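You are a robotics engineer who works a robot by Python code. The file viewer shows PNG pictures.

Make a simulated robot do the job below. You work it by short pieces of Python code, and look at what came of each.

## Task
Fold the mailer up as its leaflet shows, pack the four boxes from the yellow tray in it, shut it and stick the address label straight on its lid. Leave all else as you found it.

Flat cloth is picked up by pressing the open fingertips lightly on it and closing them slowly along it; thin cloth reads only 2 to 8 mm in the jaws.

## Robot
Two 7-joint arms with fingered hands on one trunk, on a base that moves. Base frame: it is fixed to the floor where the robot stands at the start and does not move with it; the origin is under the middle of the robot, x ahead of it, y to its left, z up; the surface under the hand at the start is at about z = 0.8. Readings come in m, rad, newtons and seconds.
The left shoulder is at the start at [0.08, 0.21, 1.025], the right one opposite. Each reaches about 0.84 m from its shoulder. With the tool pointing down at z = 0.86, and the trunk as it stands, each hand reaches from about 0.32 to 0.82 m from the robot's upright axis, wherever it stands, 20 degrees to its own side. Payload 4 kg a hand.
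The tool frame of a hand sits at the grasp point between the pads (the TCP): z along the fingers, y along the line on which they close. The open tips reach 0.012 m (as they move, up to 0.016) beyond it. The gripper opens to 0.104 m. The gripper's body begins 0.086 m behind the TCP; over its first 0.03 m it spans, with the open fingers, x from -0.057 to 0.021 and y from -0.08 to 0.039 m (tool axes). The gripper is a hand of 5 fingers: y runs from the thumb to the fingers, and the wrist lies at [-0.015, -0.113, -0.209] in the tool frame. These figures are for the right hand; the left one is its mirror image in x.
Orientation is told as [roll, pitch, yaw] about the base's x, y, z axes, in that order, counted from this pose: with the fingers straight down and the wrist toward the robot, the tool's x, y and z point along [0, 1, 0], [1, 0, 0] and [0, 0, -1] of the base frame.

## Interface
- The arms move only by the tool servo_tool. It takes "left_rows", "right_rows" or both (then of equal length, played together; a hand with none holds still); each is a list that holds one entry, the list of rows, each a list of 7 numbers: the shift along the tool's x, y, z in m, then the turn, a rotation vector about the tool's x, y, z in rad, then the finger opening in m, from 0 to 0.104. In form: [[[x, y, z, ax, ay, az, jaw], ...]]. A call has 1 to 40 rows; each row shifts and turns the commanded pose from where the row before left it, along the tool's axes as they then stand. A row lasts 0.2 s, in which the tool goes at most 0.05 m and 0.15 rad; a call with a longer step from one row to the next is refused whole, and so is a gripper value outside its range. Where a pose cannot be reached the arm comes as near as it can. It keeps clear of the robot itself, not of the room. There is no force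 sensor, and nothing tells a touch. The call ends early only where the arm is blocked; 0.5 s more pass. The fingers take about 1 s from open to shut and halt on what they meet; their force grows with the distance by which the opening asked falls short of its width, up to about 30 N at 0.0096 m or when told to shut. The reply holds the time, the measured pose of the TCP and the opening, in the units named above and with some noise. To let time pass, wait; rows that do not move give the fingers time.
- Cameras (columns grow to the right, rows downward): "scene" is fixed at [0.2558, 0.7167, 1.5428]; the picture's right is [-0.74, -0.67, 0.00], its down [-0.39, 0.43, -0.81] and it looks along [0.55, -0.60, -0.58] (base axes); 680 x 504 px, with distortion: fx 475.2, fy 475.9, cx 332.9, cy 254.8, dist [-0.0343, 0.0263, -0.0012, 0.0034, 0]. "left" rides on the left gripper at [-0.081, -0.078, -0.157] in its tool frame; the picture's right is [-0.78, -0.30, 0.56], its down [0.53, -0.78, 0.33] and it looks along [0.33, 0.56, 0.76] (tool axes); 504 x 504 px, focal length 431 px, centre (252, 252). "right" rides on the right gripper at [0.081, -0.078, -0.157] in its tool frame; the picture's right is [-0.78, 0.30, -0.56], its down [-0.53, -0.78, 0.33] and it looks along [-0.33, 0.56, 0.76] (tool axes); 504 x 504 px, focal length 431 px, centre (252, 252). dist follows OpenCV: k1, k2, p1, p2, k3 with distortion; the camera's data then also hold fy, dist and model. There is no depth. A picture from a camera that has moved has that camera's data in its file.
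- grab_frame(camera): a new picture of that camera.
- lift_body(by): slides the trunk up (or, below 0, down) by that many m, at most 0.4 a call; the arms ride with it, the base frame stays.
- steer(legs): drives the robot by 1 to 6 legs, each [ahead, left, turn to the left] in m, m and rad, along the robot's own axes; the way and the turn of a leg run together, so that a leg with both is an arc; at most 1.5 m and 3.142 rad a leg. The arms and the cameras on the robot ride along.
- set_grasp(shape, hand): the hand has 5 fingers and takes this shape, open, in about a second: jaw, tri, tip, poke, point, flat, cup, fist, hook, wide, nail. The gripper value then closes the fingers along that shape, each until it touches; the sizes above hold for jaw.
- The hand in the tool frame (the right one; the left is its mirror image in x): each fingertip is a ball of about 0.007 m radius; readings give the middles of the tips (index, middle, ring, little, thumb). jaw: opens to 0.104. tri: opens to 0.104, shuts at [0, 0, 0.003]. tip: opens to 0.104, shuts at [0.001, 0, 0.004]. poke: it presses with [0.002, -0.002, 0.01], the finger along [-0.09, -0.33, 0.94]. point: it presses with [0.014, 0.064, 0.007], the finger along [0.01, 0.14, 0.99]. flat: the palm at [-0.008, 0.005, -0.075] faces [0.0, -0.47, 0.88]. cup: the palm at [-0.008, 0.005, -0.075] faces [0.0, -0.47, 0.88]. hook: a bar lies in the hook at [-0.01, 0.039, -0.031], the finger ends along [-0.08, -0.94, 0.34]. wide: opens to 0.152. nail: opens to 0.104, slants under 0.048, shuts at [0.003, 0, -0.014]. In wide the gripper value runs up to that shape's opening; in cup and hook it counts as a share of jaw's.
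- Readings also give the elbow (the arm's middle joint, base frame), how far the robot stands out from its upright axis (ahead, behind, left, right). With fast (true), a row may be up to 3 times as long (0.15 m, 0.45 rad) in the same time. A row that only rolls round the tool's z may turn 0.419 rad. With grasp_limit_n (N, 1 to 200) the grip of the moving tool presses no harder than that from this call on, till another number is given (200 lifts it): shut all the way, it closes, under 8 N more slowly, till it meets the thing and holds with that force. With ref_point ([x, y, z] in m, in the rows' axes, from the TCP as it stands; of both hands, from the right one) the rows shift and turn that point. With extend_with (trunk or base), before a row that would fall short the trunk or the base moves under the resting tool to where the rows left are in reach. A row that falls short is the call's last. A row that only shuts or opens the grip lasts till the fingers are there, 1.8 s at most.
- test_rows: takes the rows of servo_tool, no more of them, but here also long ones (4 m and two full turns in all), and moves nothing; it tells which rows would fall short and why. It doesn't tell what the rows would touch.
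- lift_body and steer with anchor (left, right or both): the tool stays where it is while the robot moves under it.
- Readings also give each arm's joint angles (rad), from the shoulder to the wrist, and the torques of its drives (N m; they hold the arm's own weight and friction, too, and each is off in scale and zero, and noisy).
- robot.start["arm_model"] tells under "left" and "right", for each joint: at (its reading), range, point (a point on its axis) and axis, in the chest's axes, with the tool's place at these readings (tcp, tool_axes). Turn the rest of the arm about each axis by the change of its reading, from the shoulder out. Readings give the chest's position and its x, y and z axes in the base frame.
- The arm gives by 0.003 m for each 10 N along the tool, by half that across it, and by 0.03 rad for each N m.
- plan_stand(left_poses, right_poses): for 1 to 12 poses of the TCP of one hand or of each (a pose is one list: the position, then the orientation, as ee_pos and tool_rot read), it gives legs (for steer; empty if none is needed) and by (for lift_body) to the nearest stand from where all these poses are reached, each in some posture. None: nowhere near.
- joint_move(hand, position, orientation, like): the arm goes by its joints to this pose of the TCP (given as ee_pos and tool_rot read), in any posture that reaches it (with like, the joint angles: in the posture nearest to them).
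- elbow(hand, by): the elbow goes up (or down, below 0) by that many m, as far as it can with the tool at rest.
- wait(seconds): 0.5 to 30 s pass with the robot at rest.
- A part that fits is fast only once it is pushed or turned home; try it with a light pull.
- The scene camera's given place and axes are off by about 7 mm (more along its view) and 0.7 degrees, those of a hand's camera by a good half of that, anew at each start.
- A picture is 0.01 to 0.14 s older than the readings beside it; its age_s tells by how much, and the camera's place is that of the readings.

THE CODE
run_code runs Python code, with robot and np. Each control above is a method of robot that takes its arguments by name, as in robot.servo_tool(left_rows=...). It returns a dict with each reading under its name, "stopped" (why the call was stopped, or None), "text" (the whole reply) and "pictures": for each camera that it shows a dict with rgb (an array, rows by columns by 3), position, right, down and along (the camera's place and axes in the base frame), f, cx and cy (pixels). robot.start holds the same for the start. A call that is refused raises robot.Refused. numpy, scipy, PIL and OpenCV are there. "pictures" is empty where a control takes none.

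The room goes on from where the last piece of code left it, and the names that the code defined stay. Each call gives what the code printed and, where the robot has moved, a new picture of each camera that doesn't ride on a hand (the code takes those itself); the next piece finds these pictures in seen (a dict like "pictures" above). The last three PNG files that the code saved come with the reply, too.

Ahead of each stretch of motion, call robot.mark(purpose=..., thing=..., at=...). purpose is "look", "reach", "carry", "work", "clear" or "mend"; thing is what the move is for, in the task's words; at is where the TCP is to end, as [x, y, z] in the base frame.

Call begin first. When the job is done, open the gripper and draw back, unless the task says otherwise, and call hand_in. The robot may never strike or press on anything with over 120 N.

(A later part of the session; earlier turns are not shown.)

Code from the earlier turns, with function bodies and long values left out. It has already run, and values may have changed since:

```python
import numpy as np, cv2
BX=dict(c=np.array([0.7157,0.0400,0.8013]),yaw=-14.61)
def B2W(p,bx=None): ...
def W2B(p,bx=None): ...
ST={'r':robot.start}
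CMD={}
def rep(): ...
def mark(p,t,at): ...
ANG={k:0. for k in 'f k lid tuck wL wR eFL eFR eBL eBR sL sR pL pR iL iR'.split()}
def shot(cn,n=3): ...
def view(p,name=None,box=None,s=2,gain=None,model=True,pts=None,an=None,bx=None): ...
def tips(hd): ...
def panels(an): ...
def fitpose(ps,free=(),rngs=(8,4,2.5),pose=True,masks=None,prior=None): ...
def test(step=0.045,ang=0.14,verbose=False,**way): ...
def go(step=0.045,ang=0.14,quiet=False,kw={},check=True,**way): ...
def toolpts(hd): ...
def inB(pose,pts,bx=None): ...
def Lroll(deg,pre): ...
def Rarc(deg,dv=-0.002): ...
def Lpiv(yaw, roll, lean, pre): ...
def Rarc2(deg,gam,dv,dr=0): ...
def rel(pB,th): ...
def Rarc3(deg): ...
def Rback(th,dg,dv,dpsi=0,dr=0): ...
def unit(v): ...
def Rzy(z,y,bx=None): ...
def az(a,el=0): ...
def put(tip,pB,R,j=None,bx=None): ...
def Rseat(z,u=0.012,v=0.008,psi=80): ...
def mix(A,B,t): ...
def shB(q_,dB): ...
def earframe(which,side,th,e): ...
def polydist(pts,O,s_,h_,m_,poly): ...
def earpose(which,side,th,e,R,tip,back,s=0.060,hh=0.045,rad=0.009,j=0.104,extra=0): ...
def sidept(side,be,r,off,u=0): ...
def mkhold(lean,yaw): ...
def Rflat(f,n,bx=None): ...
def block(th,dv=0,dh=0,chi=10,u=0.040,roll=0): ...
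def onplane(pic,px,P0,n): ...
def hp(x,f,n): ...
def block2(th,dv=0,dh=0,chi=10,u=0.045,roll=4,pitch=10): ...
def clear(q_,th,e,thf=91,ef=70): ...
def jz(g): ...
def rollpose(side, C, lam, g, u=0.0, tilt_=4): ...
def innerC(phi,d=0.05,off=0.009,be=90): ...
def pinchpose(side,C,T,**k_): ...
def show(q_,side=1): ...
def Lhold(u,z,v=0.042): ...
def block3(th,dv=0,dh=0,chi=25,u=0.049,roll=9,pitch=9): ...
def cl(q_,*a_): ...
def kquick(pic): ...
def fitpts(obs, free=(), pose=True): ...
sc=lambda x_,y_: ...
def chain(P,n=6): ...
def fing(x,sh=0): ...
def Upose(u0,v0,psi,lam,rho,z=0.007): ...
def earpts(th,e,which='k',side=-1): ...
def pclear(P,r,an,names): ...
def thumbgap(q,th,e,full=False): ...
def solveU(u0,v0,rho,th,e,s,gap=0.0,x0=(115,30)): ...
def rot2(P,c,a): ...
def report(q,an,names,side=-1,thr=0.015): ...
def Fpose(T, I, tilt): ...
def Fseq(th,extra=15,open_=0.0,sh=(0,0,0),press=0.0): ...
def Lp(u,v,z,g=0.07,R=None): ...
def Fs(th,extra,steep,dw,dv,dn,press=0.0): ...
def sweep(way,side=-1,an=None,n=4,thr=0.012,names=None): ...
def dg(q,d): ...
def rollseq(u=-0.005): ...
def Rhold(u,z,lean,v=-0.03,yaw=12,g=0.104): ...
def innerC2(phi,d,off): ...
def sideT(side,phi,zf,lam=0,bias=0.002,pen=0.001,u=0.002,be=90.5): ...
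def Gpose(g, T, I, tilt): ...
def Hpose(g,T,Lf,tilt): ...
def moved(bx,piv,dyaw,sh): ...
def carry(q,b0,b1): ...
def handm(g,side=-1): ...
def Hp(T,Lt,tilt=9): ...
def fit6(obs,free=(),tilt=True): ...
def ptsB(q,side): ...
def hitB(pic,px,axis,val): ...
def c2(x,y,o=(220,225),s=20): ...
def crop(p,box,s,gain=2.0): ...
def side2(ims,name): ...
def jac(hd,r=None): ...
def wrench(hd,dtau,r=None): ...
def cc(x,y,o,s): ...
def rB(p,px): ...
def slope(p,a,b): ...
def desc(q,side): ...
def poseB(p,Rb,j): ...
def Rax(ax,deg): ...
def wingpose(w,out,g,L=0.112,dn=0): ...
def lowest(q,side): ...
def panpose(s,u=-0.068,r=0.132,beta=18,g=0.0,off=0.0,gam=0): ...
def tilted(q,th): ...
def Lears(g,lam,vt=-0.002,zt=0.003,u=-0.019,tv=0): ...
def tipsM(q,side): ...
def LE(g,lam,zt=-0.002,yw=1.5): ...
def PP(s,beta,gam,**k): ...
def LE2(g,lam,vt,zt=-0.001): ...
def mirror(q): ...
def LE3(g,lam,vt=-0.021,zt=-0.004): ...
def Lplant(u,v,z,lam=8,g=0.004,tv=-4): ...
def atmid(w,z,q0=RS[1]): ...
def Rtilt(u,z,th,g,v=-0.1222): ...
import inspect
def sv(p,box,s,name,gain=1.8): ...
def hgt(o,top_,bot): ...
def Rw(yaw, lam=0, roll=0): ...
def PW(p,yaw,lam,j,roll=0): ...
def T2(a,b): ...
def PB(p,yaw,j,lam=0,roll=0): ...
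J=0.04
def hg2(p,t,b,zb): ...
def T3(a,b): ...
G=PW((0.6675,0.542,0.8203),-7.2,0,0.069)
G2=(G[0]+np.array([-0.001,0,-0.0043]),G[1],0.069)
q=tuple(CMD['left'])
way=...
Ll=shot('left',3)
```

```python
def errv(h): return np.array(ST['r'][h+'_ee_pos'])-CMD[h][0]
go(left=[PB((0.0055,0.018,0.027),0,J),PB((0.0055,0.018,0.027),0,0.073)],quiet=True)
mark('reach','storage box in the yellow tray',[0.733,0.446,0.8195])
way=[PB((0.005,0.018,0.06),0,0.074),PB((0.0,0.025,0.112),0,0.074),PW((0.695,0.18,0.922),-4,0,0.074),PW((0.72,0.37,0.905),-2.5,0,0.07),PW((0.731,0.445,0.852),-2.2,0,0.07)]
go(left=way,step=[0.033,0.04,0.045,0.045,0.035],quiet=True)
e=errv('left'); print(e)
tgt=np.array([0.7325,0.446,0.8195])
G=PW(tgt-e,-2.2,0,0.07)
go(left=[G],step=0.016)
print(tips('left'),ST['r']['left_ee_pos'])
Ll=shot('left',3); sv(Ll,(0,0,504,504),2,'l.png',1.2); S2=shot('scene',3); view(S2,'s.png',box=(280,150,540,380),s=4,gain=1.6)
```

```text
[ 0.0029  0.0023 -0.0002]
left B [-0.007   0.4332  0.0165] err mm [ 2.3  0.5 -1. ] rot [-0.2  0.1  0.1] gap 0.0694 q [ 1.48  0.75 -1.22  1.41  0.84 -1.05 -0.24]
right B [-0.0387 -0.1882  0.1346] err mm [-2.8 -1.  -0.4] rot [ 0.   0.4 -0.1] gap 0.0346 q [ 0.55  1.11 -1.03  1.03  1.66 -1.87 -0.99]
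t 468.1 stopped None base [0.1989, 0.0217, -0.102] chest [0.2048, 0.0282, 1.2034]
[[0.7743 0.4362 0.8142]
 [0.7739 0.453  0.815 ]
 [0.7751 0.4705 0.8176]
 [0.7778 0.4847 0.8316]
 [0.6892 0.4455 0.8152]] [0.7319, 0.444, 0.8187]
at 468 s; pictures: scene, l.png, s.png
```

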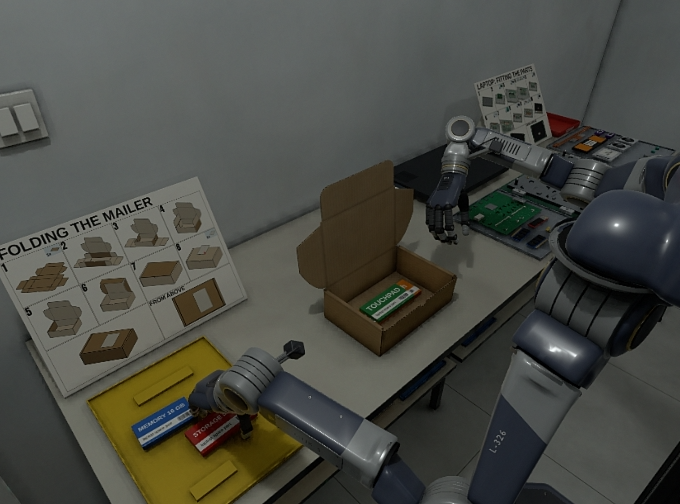

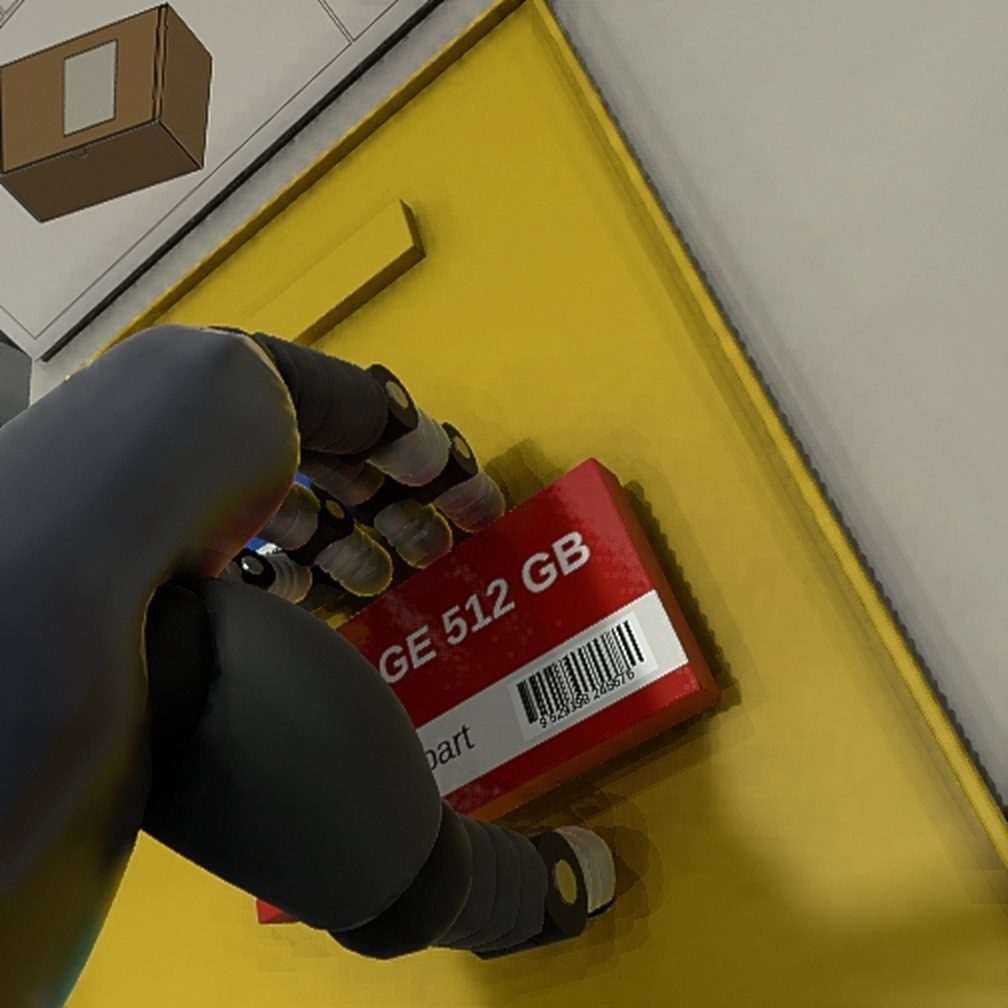

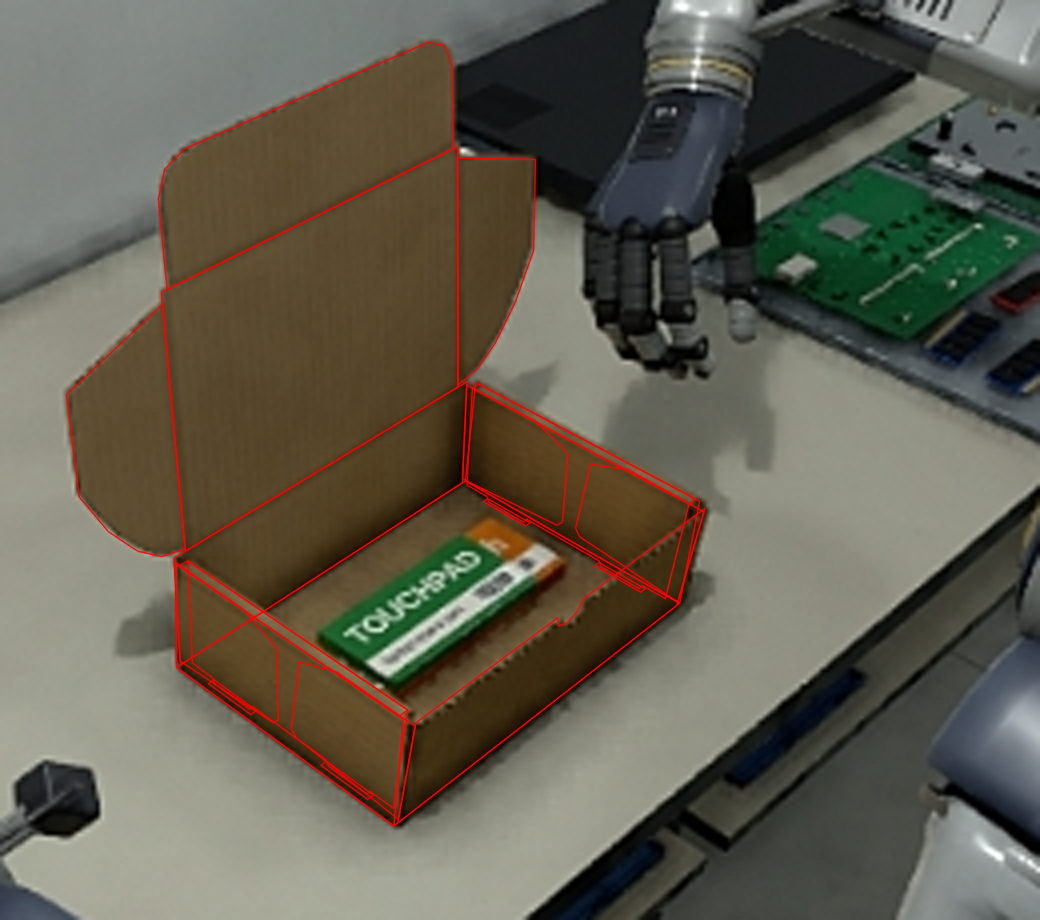

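```python
g=G[0]+np.array([0.002,0.002,0.001])
go(left=[(g,G[1],0.04)],kw=dict(grasp_limit_n=14),quiet=True)
gap=ST['r']['left_finger_gap']; p0=np.array(ST['r']['left_ee_pos']); print(gap,p0,tips('left'))
assert 0.045<gap<0.06
mark('carry','storage box into the mailer',B2W((0.007,-0.013,0.035)))
way=[(g+np.array([0,0,0.025]),G[1],J),PW((0.725,0.40,0.895),-2.5,0,J),PW((0.71,0.29,0.922),-3.3,0,J),PW((0.70,0.16,0.925),-4,0,J),PB((0.003,-0.008,0.112),0,J),PB((0.005,-0.013,0.06),0,J)]
go(left=way,step=[0.014,0.04,0.045,0.045,0.045,0.028])
print([W2B(t).round(4).tolist() for t in tips('left')])
Ll=shot('left',3); view(Ll,'l.png',s=2,gain=1.6)
```

```text
0.0544 [0.7341 0.4476 0.8207] [[0.7674 0.4402 0.8164]
 [0.7674 0.4579 0.8163]
 [0.7668 0.4745 0.8201]
 [0.7664 0.4881 0.8324]
 [0.6981 0.4489 0.8184]]
left B [ 0.0078 -0.0133  0.0573] err mm [ 2.8 -0.3 -2.7] rot [ 0.1 -0.1 -0.3] gap 0.0492 q [ 0.35  0.79 -1.31  1.63  0.21 -1.48  1.06]
right B [-0.0374 -0.1902  0.1344] err mm [-1.6 -2.9 -0.6] rot [ 0.1  0.4 -0.1] gap 0.0346 q [ 0.55  1.11 -1.03  1.03  1.66 -1.87 -0.99]
t 472.5 stopped None base [0.1989, 0.0217, -0.102] chest [0.2048, 0.0251, 1.2026]
[[0.0406, -0.0192, 0.0534], [0.0407, -0.0019, 0.053], [0.0409, 0.0139, 0.057], [0.0378, 0.0295, 0.0703], [-0.0246, -0.0132, 0.0541]]
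at 472 s; pictures: scene, l.png
```

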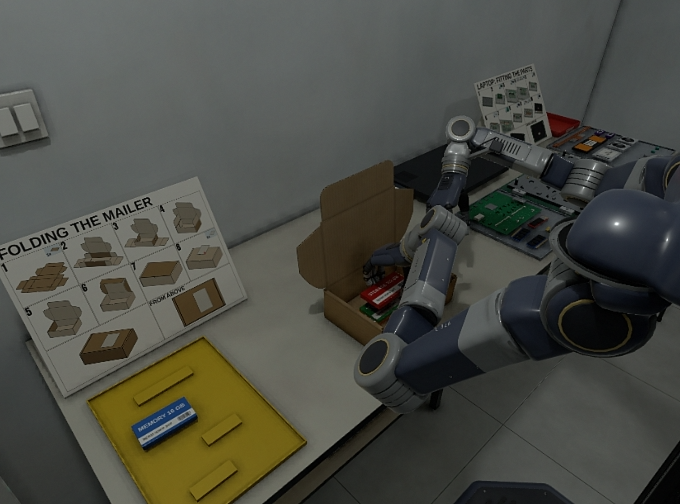

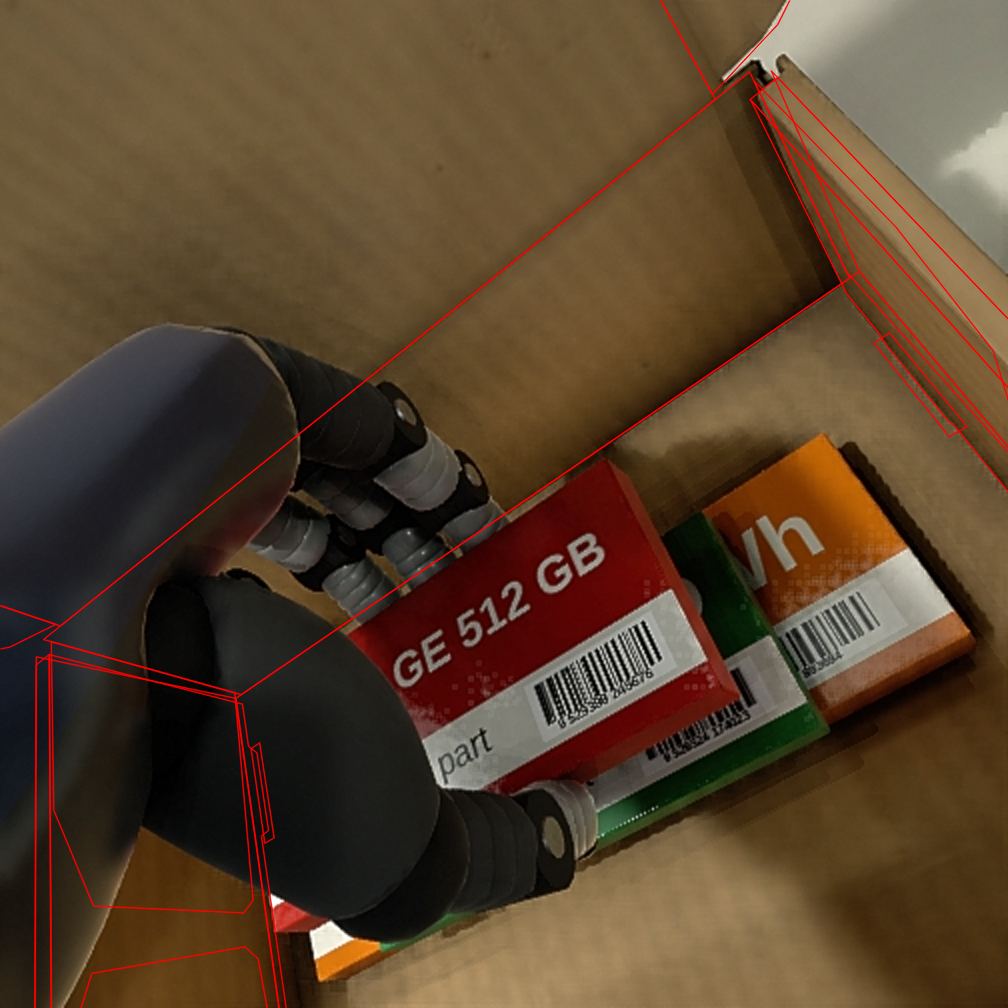

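```python
go(left=[PB((0.003,-0.013,0.0373),0,J)],step=0.011)
z=W2B(np.array(ST['r']['left_ee_pos']))[2]
dz=float(np.clip(0.035-z,-0.002,0.0))
go(left=[PB((0.003,-0.013,0.0373+dz),0,J),PB((0.003,-0.013,0.0373+dz),0,0.07)] if dz<-0.0005 else [PB((0.003,-0.013,0.0373),0,0.07)],quiet=True)
mark('reach','memory box in the yellow tray',[0.811,0.525,0.8195])
way=[PB((0.003,-0.013,0.068),0,0.07),PB((0.0,0.0,0.112),0,0.07),PW((0.695,0.17,0.922),-5,0,0.07),PW((0.73,0.33,0.915),-6,0,0.066),PW((0.795,0.49,0.88),-7.5,0,0.066),PW((0.808,0.523,0.85),-7.9,0,0.066)]
print(sweep([tuple(CMD['left'])]+way,1,thr=0.015))
go(left=way,step=[0.033,0.045,0.045,0.045,0.045,0.03],quiet=True)
e=errv('left'); print(e)
tgt=np.array([0.8112,0.525,0.8192])
G=PW(tgt-e,-7.9,0,0.066)
go(left=[G],step=0.016)
print(tips('left'),ST['r']['left_ee_pos'])
Ll=shot('left',3); sv(Ll,(0,0,504,504),2,'l.png',1.2); S2=shot('scene',3); view(S2,'s.png',box=(280,150,540,380),s=4,gain=1.6)
```

```text
left B [ 0.0044 -0.0119  0.0363] err mm [ 1.4  1.1 -1. ] rot [-0.1 -0.1 -0.3] gap 0.0494 q [ 0.37  0.74 -1.34  1.61  0.16 -1.43  1.06]
right B [-0.0374 -0.19    0.1344] err mm [-1.6 -2.7 -0.6] rot [ 0.1  0.4 -0.1] gap 0.0346 q [ 0.55  1.11 -1.03  1.03  1.66 -1.87 -0.99]
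t 474.3 stopped None base [0.1989, 0.0217, -0.102] chest [0.2047, 0.0253, 1.2025]
None
[-0.0008  0.0006  0.0012]
left B [0.0674 0.5189 0.0159] err mm [ 0.9 -0.8  0.1] rot [0.  0.1 0.2] gap 0.0663 q [ 1.12  1.01 -0.99  0.76  1.18 -0.96 -0.68]
right B [-0.0384 -0.1868  0.1355] err mm [-2.5  0.4  0.5] rot [ 0.   0.4 -0.1] gap 0.0346 q [ 0.55  1.11 -1.03  1.03  1.66 -1.87 -0.99]
t 481.0 stopped None base [0.1989, 0.0217, -0.102] chest [0.2053, 0.028, 1.2031]
[[0.8513 0.5122 0.8134]
 [0.8542 0.5289 0.8139]
 [0.857  0.5446 0.8181]
 [0.8603 0.5609 0.8312]
 [0.7722 0.5288 0.8153]] [0.8128, 0.5235, 0.8181]
at 481 s; pictures: scene, l.png, s.png
```

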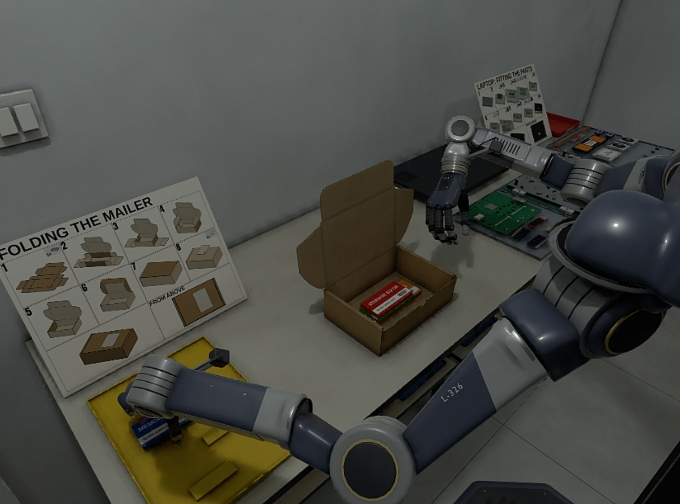

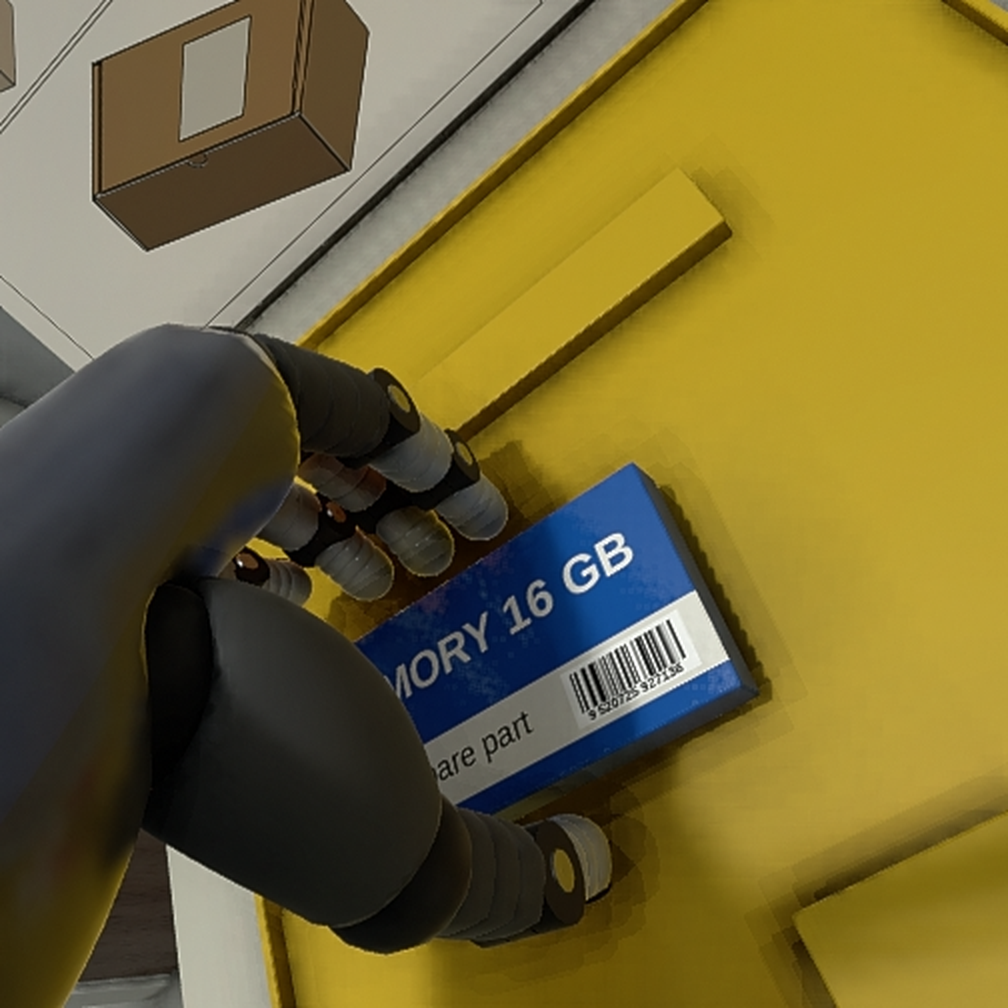

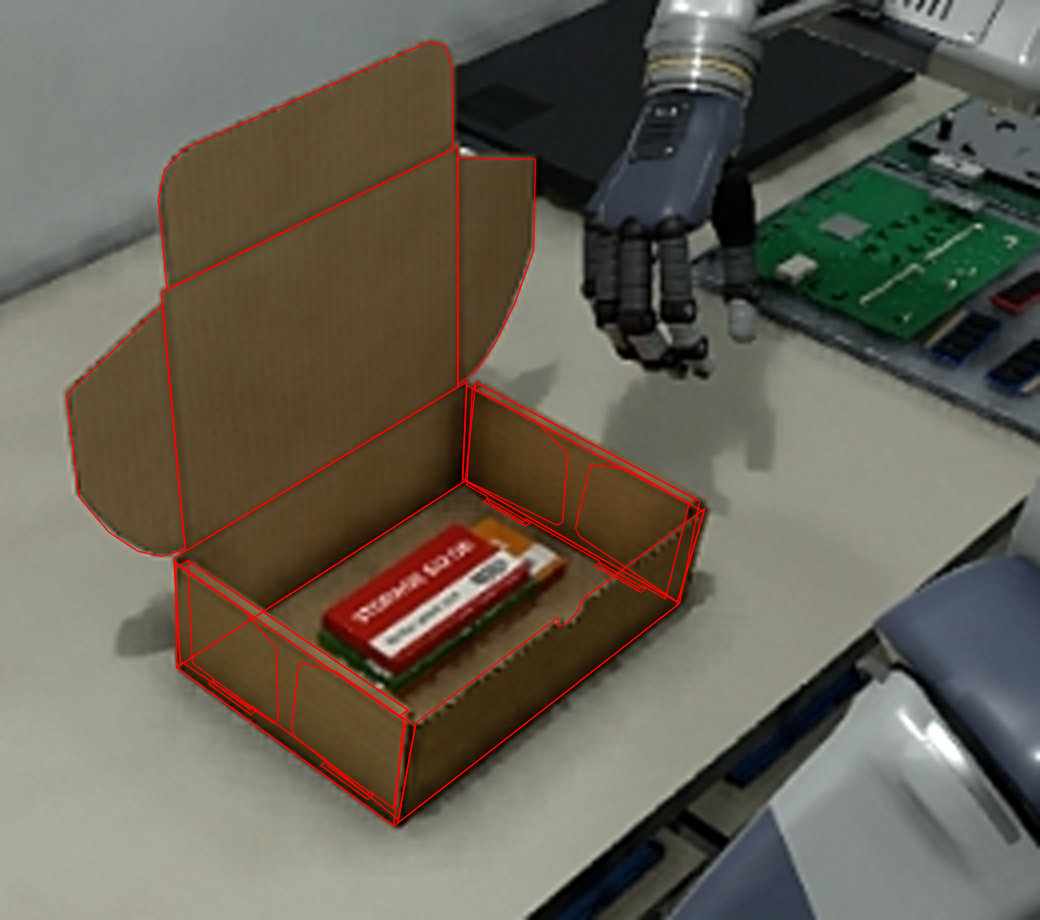

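```python
print('storage top',[hitB(S2,cc(x,y,(280,150),4),2,0.0355).round(4).tolist() for x,y in [(457,524),(528,565),(325,614),(392,663)]])
g=G[0]+np.array([-0.001,0.001,0.0015])
J=0.035
go(left=[(g,G[1],J)],kw=dict(grasp_limit_n=14),quiet=True)
gap=ST['r']['left_finger_gap']; p0=np.array(ST['r']['left_ee_pos']); print(gap,p0,tips('left'))
assert 0.04<gap<0.056
mark('carry','memory box into the mailer',B2W((0.005,0.0,0.047)))
way=[(g+np.array([0,0,0.025]),G[1],J),PW((0.785,0.47,0.89),-7.3,0,J),PW((0.73,0.32,0.922),-6,0,J),PW((0.70,0.16,0.925),-5,0,J),PB((0.002,0.005,0.114),0,J),PB((0.003,0.0,0.068),0,J)]
go(left=way,step=[0.014,0.04,0.045,0.045,0.045,0.028])
print([W2B(t).round(4).tolist() for t in tips('left')])
Ll=shot('left',3); view(Ll,'l.png',s=2,gain=1.6)
```

```text
storage top [[0.03, -0.052, 0.0355], [-0.0224, -0.0526, 0.0355], [0.0286, 0.0625, 0.0355], [-0.0235, 0.0652, 0.0355]]
0.0505 [0.8125 0.5253 0.8202] [[0.8432 0.5157 0.8164]
 [0.845  0.5318 0.8158]
 [0.8448 0.549  0.821 ]
 [0.8472 0.5643 0.8325]
 [0.779  0.53   0.8173]]
left B [0.0065 0.0023 0.0691] err mm [3.5 2.3 1.1] rot [-0.2 -0.2  0. ] gap 0.0443 q [ 0.4   0.8  -1.32  1.69  0.23 -1.51  1.04]
right B [-0.039  -0.1883  0.1353] err mm [-3.1 -1.   0.3] rot [ 0.1  0.4 -0.1] gap 0.0346 q [ 0.55  1.11 -1.03  1.03  1.66 -1.87 -0.99]
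t 486.4 stopped None base [0.1989, 0.0217, -0.102] chest [0.2053, 0.0252, 1.203]
[[0.0358, -0.0035, 0.0653], [0.0361, 0.0134, 0.0661], [0.0354, 0.03, 0.0698], [0.0341, 0.0442, 0.0811], [-0.026, 0.0026, 0.0657]]
at 486 s; pictures: scene, l.png
```

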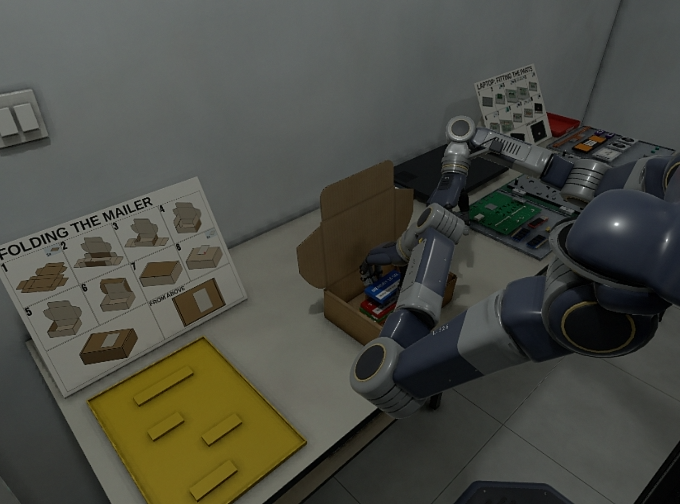

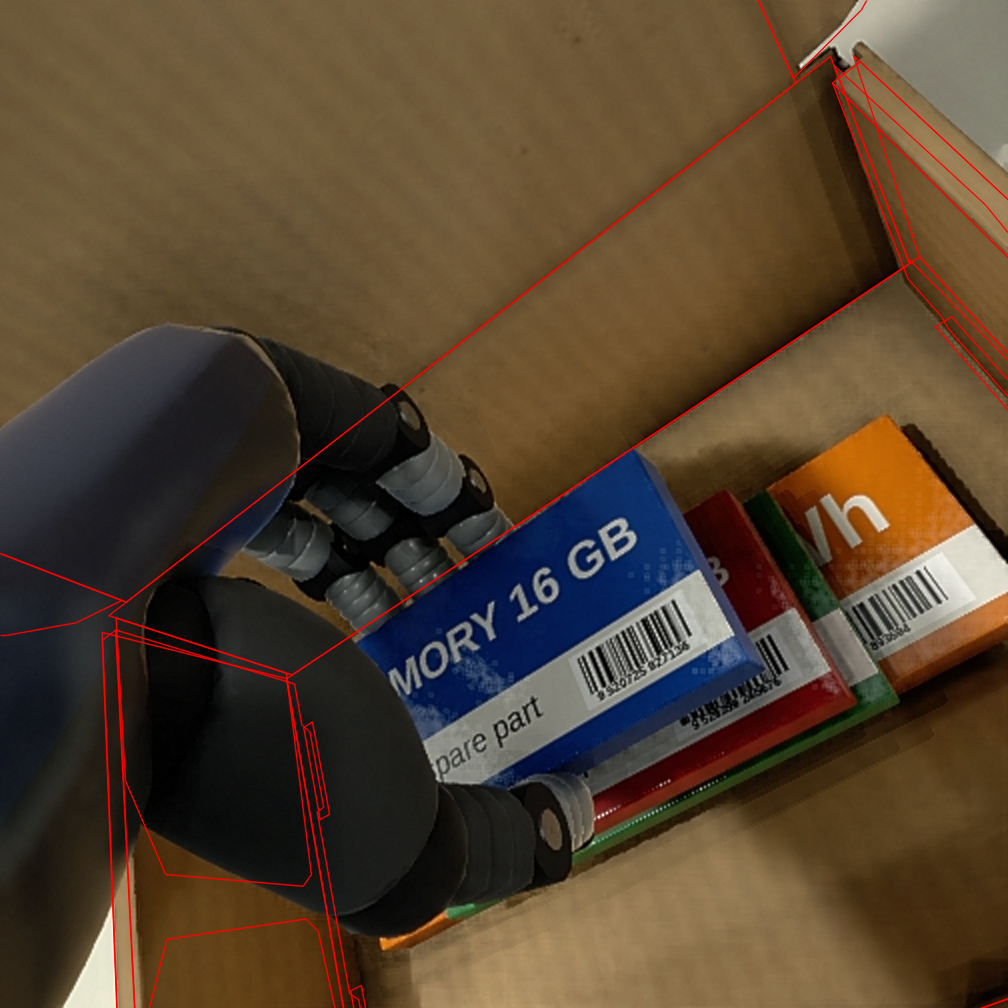

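```python
go(left=[PB((0.002,0.0,0.047),0,J)],step=0.011)
z=W2B(np.array(ST['r']['left_ee_pos']))[2]
dz=float(np.clip(0.047-z,-0.003,0.0))
mark('clear','memory box in the mailer',B2W((0.005,0.0,0.047)))
go(left=[PB((0.002,0,0.047+dz),0,J),PB((0.002,0,0.047+dz),0,0.066)] if dz<-0.0008 else [PB((0.002,0,0.047),0,0.066)])
Ll=shot('left',3); view(Ll,'l.png',s=2,gain=1.6)
S=shot('scene',3); Rr=shot('right',3)
fitpose([S,Ll,Rr],free=('f','k','lid','tuck','wL','wR'),rngs=(8,4,2.5))
print(BX,ANG)
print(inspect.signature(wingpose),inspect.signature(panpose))
```

```text
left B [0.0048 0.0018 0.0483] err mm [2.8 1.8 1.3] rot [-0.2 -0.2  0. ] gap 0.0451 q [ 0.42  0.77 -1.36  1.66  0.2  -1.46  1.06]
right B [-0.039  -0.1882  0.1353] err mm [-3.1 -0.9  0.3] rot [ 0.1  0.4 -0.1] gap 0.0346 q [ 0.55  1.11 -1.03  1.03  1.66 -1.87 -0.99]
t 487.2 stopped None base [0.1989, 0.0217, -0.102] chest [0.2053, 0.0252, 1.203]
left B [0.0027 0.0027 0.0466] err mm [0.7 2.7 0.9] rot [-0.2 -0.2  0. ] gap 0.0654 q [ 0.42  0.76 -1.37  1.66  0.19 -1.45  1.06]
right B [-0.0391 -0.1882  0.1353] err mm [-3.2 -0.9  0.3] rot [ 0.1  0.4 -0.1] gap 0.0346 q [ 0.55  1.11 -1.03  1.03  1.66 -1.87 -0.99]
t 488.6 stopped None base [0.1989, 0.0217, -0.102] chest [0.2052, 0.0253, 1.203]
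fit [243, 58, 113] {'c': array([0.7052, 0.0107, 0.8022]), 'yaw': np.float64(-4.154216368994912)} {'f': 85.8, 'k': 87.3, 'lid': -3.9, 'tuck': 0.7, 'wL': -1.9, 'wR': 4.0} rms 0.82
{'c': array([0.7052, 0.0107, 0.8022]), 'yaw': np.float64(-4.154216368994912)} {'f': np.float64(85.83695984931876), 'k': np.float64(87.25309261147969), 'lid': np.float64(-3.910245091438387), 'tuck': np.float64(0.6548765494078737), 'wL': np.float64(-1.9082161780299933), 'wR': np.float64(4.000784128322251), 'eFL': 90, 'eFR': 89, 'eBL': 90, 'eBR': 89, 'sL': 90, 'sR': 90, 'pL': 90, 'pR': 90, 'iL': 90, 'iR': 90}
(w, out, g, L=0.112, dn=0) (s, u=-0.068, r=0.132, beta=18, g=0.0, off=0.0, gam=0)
at 489 s; pictures: scene, l.png
```

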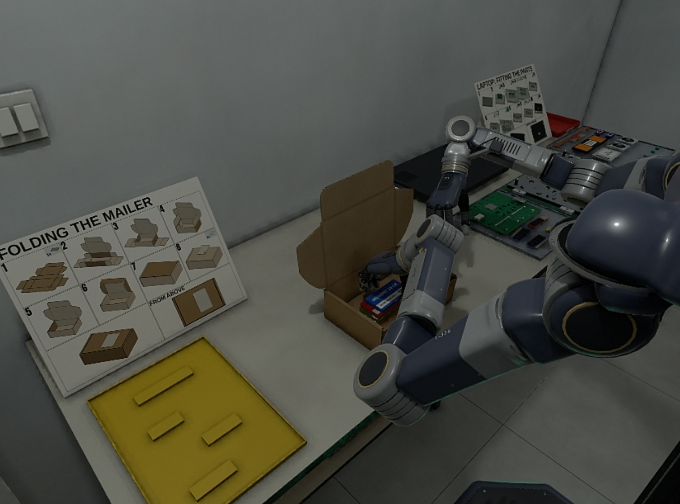

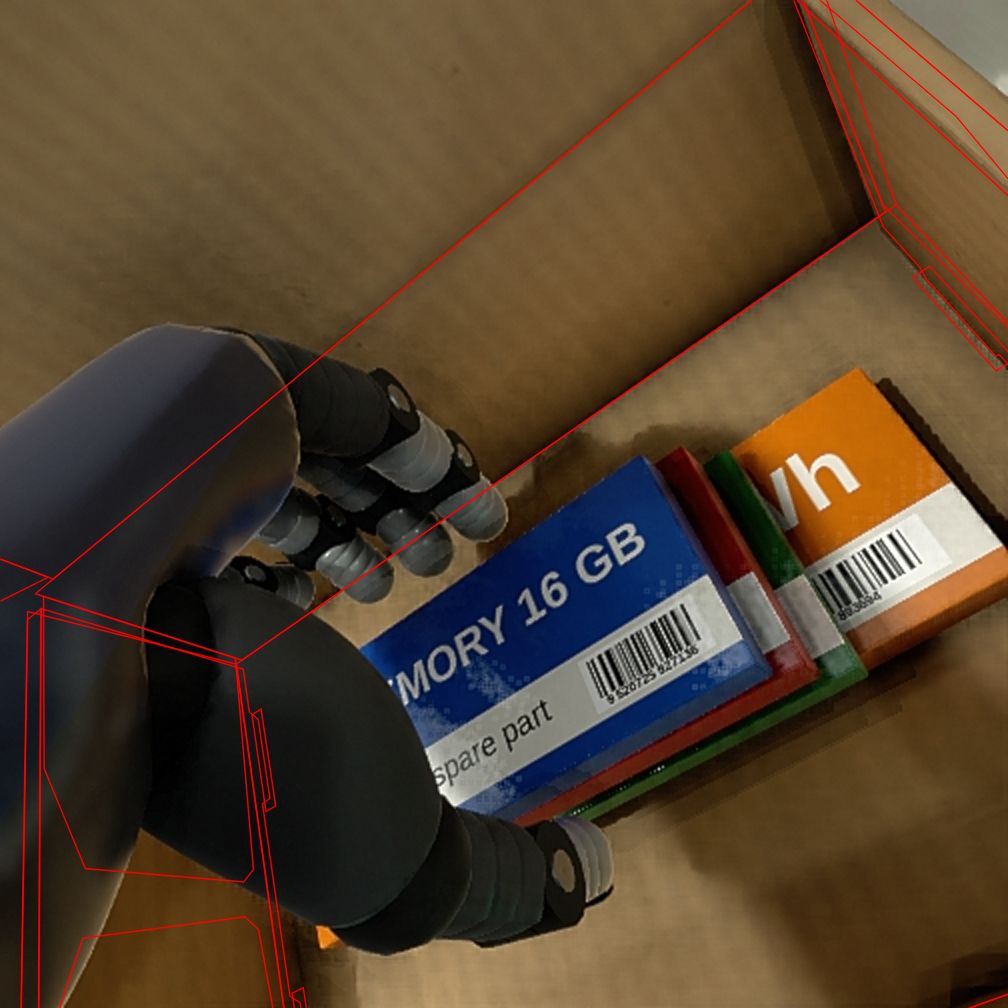

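```python
pn=panels(ANG); H=(np.array(pn['lid'][0])+np.array(pn['lid'][3]))/2; Cc=(np.array(pn['lid'][1])+np.array(pn['lid'][2]))/2
LL=np.linalg.norm(Cc-H); th0=np.degrees(np.arctan2(-(Cc-H)[0],(Cc-H)[2])); print(H,LL,th0)
def dirv(a): a=np.radians(a); return np.array([-np.sin(a),0,np.cos(a)])
def tuckP(th,ph,t): return H+LL*dirv(th)+t*dirv(th+ph)
def anT(th,ph,**k):
    a=dict(ANG); a['lid']=th+(90-ANG['k']); a['tuck']=ph; a.update(k); return a
print(np.round(panels(anT(-14,108))['tuck'],4)[3],tuckP(-14,108,0.069))
def tp(th,ph,lam,j,t=0.052,v=0.015): return PB(tuckP(th,ph,t)+np.array([0,v,0]),0,j,lam)
ph0=float(ANG['tuck'])
app=[PB((0.002,0.003,0.085),0,0.066),PB((0.01,0.008,0.20),0,0.06,4),PB((0.05,0.012,0.305),0,0.05,8),PB((0.09,0.015,0.322),0,0.04,6),tp(th0,ph0,0,0.036,0.075),tp(th0,ph0,0,0.03)]
stages=[(-3,12,22),(-5,35,42),(-9,60,55),(-12,85,70),(-14,108,84)]
fold=[tp(a,b,c,0.0) for a,b,c in stages]
print(sweep([tuple(CMD['left'])]+app,1,thr=0.010))
for (a,b,c),q in zip(stages,fold): print((a,b,c),W2B(q[0]).round(3),report(q,anT(a,b),['f','lid','tuck','wL','wR','sL','sR'],1,0.03))
test(left=app+fold,verbose=True)
```

```text
[0.0854 0.     0.0756] 0.15841349999999996 -6.657152479958711
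[ 0.0548 -0.0908  0.2245] [0.0548 0.     0.2245]
3 0.5 i[tuck:6@0] m[tuck:6@0] r[tuck:9@0]
3 0.75 i[tuck:5@0] m[tuck:4@0] r[tuck:8@0]
3 1.0 m[tuck:9@0]
4 0.25 i[tuck:9@0] m[tuck:9@0]
None
(-3, 12, 22) [0.086 0.015 0.285] i[tuck:1@0] m[tuck:1@0] r[tuck:-0@0] l[tuck:-6@0] t[tuck:0@0]
(-5, 35, 42) [0.073 0.015 0.278] i[tuck:1@0] m[tuck:1@0] r[tuck:-0@0] l[tuck:-5@0] t[tuck:0@0]
(-9, 60, 55) [0.07  0.015 0.265] i[tuck:0@0] m[tuck:0@0] r[tuck:0@0] l[tuck:-3@0] t[tuck:1@0]
(-12, 85, 70) [0.069 0.015 0.246] i[tuck:-0@0] m[tuck:-0@0] r[tuck:-0@0] l[tuck:-1@0] t[tuck:-0@3]
(-14, 108, 84) [0.072 0.015 0.226] i[tuck:-1@0] m[tuck:-1@0] r[tuck:-0@0] l[tuck:1@0] t[tuck:-2@3]
22 rows: every row is in reach
at 489 s; pictures: scene
```

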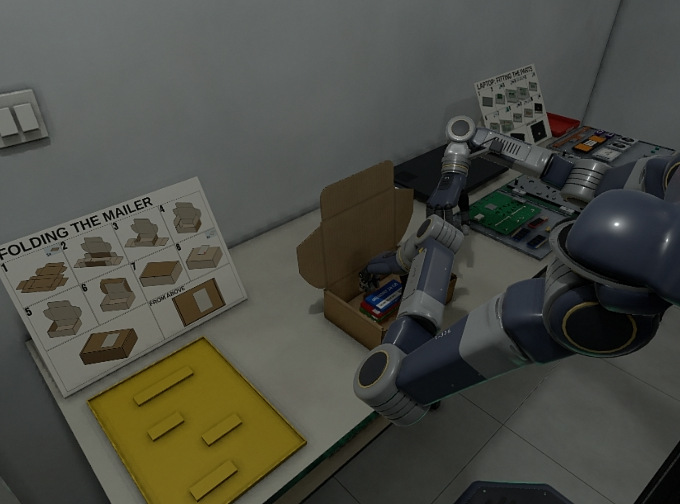

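```python
app=[PB((0.002,0.003,0.085),0,0.066),PB((0.008,0.008,0.20),0,0.06,4),PB((0.04,0.012,0.31),0,0.05,8),PB((0.088,0.015,0.33),0,0.04,6),tp(th0,ph0,0,0.036,0.082),tp(th0,ph0,0,0.03)]
print(sweep([tuple(CMD['left'])]+app,1,thr=0.009))
mark('reach','tuck flap of the mailer lid',app[-1][0])
go(left=app,step=[0.038,0.045,0.045,0.045,0.035,0.016])
print([W2B(t).round(4).tolist() for t in tips('left')], tuckP(th0,ph0,0.048))
Ll=shot('left',3); S=shot('scene',3)
view(Ll,'l.png',s=2,gain=1.4); view(S,'s.png',box=(280,100,540,380),s=4,gain=1.6)
```

```text
None
left B [0.1122 0.0173 0.2824] err mm [ 3.   2.3 -2.3] rot [ 0.1 -0.1  0. ] gap 0.0298 q [ 0.18  1.36 -0.89  1.31  0.61 -1.71  0.77]
right B [-0.0411 -0.1872  0.1354] err mm [-3.1 -1.   0.4] rot [ 0.1  0.4 -0.1] gap 0.0346 q [ 0.55  1.11 -1.03  1.03  1.67 -1.87 -0.98]
t 491.7 stopped None base [0.1989, 0.0217, -0.102] chest [0.2059, 0.0253, 1.202]
[[0.1315, 0.0112, 0.2783], [0.1364, 0.0282, 0.2788], [0.1352, 0.0438, 0.2822], [0.137, 0.0596, 0.2946], [0.0946, 0.0171, 0.2802]] [0.1087 0.     0.2807]
at 492 s; pictures: scene, l.png, s.png
```

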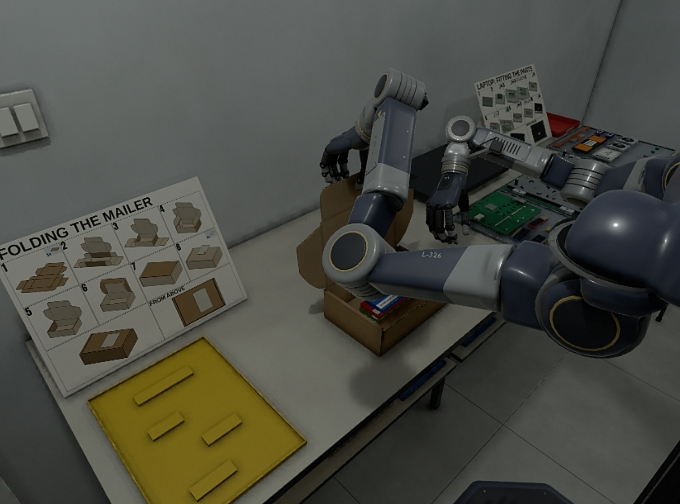

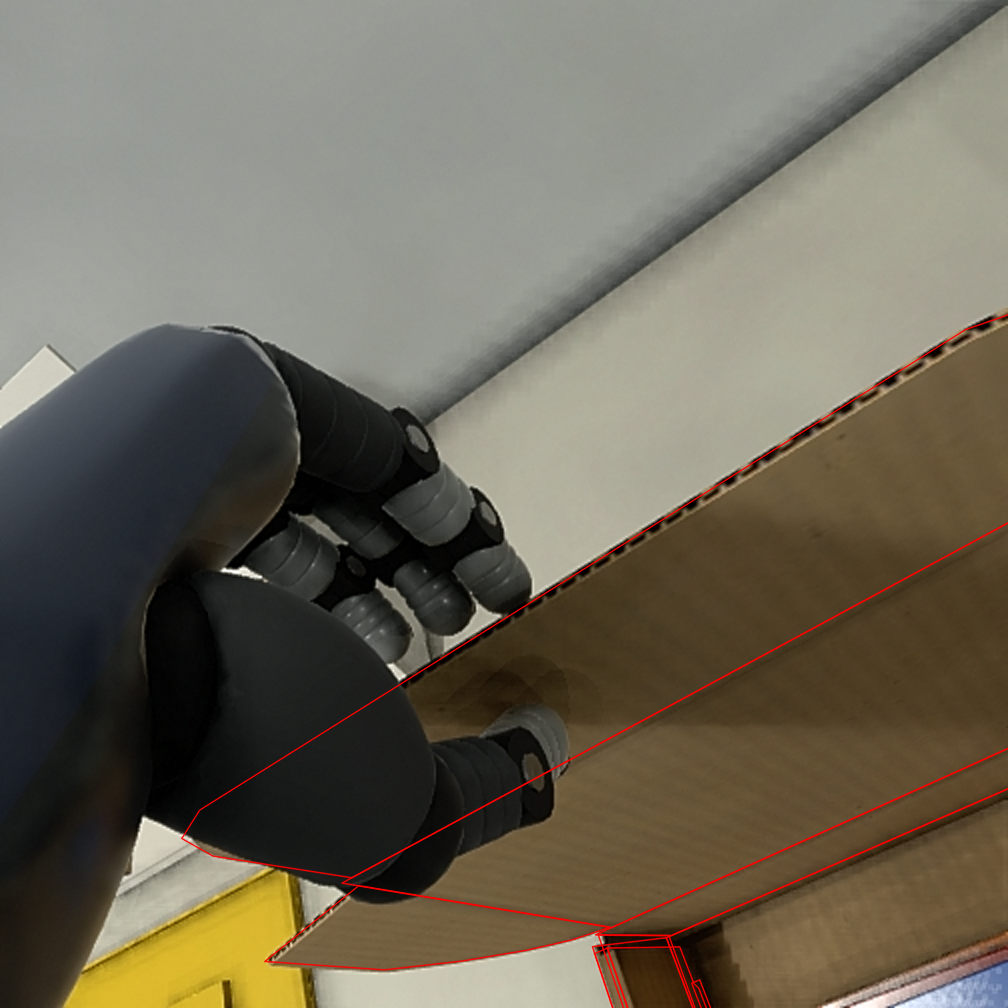

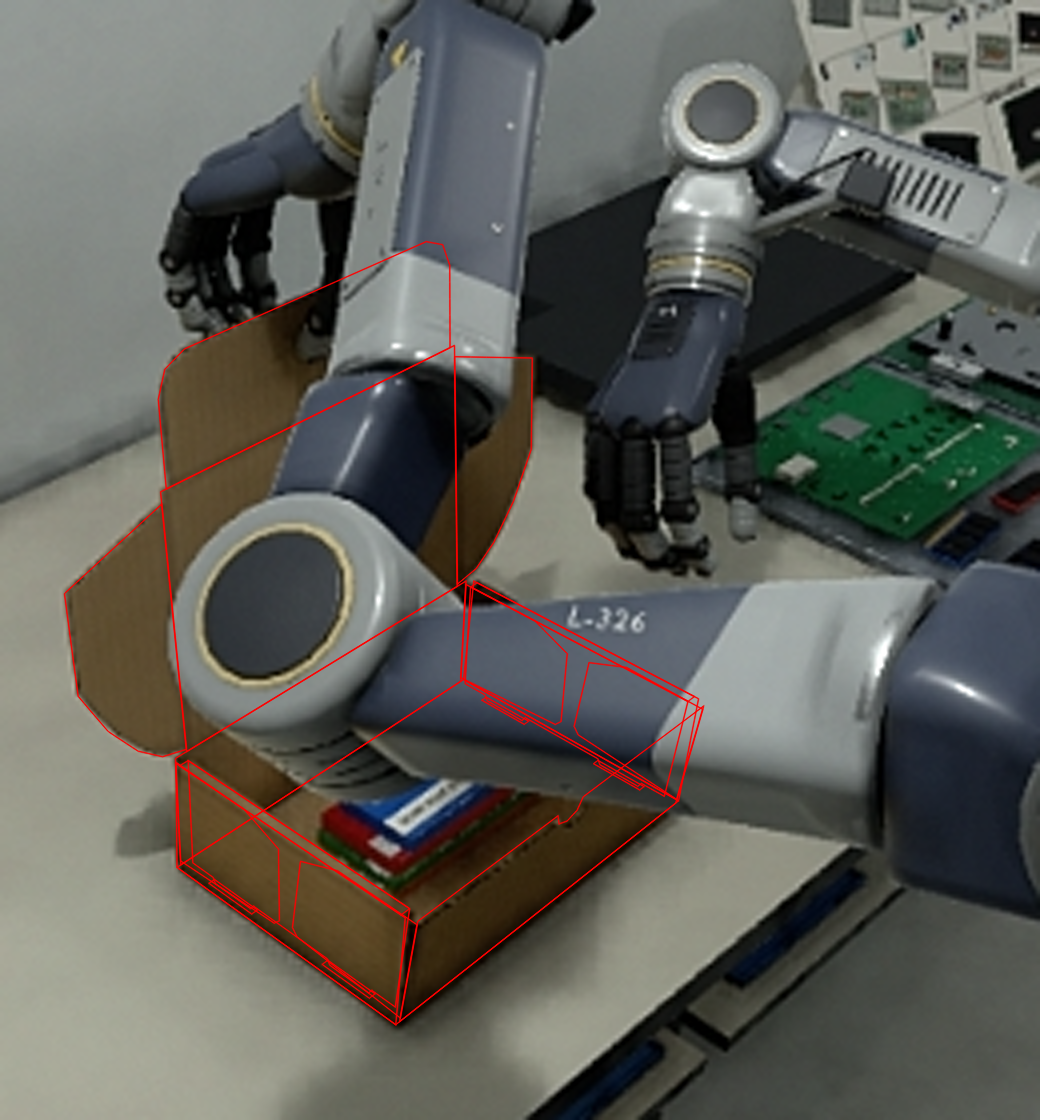

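```python
mark('work','fold the tuck flap in',tp(-14,108,84,0)[0])
off=np.array([-0.003,0,0.001])
def tpo(th,ph,lam,j,t=0.052): return PB(tuckP(th,ph,t)+np.array([0,0.015,0])+off,0,j,lam)
go(left=[tpo(th0,ph0,0,0.0)],kw=dict(grasp_limit_n=16),quiet=True)
print(ST['r']['left_finger_gap'])
go(left=[tpo(-3,4,12,0),tpo(-2,14,26,0),tpo(-4,28,39,0),tpo(-6,42,48,0)],step=0.02,ang=0.12)
print([W2B(t).round(4).tolist() for t in tips('left')], tuckP(-6,42,0.048))
Ll=shot('left',3); S=shot('scene',3); Rr=shot('right',3)
view(Ll,'l.png',s=2,gain=1.4,an=anT(-6,42)); view(S,'s.png',box=(280,100,540,380),s=4,gain=1.6,an=anT(-6,42))
```

```text
0.013
left B [0.0683 0.0145 0.2783] err mm [-0.1 -0.5  2.1] rot [ 0.2  0.1 -0.3] gap 0.0001 q [ 0.48  0.98 -1.43  1.95 -0.38 -1.41  1.22]
right B [-0.0416 -0.1872  0.1355] err mm [-3.6 -1.   0.5] rot [ 0.1  0.3 -0.1] gap 0.0346 q [ 0.55  1.11 -1.03  1.03  1.66 -1.87 -0.99]
t 494.8 stopped None base [0.1989, 0.0217, -0.102] chest [0.2024, 0.026, 1.2029]
[[0.0738, 0.0107, 0.2774], [0.0725, 0.0248, 0.2791], [0.0705, 0.0421, 0.2815], [0.0631, 0.0578, 0.2903], [0.0643, 0.0155, 0.2694]] [0.0737 0.     0.272 ]
at 495 s; pictures: scene, l.png, s.png
```

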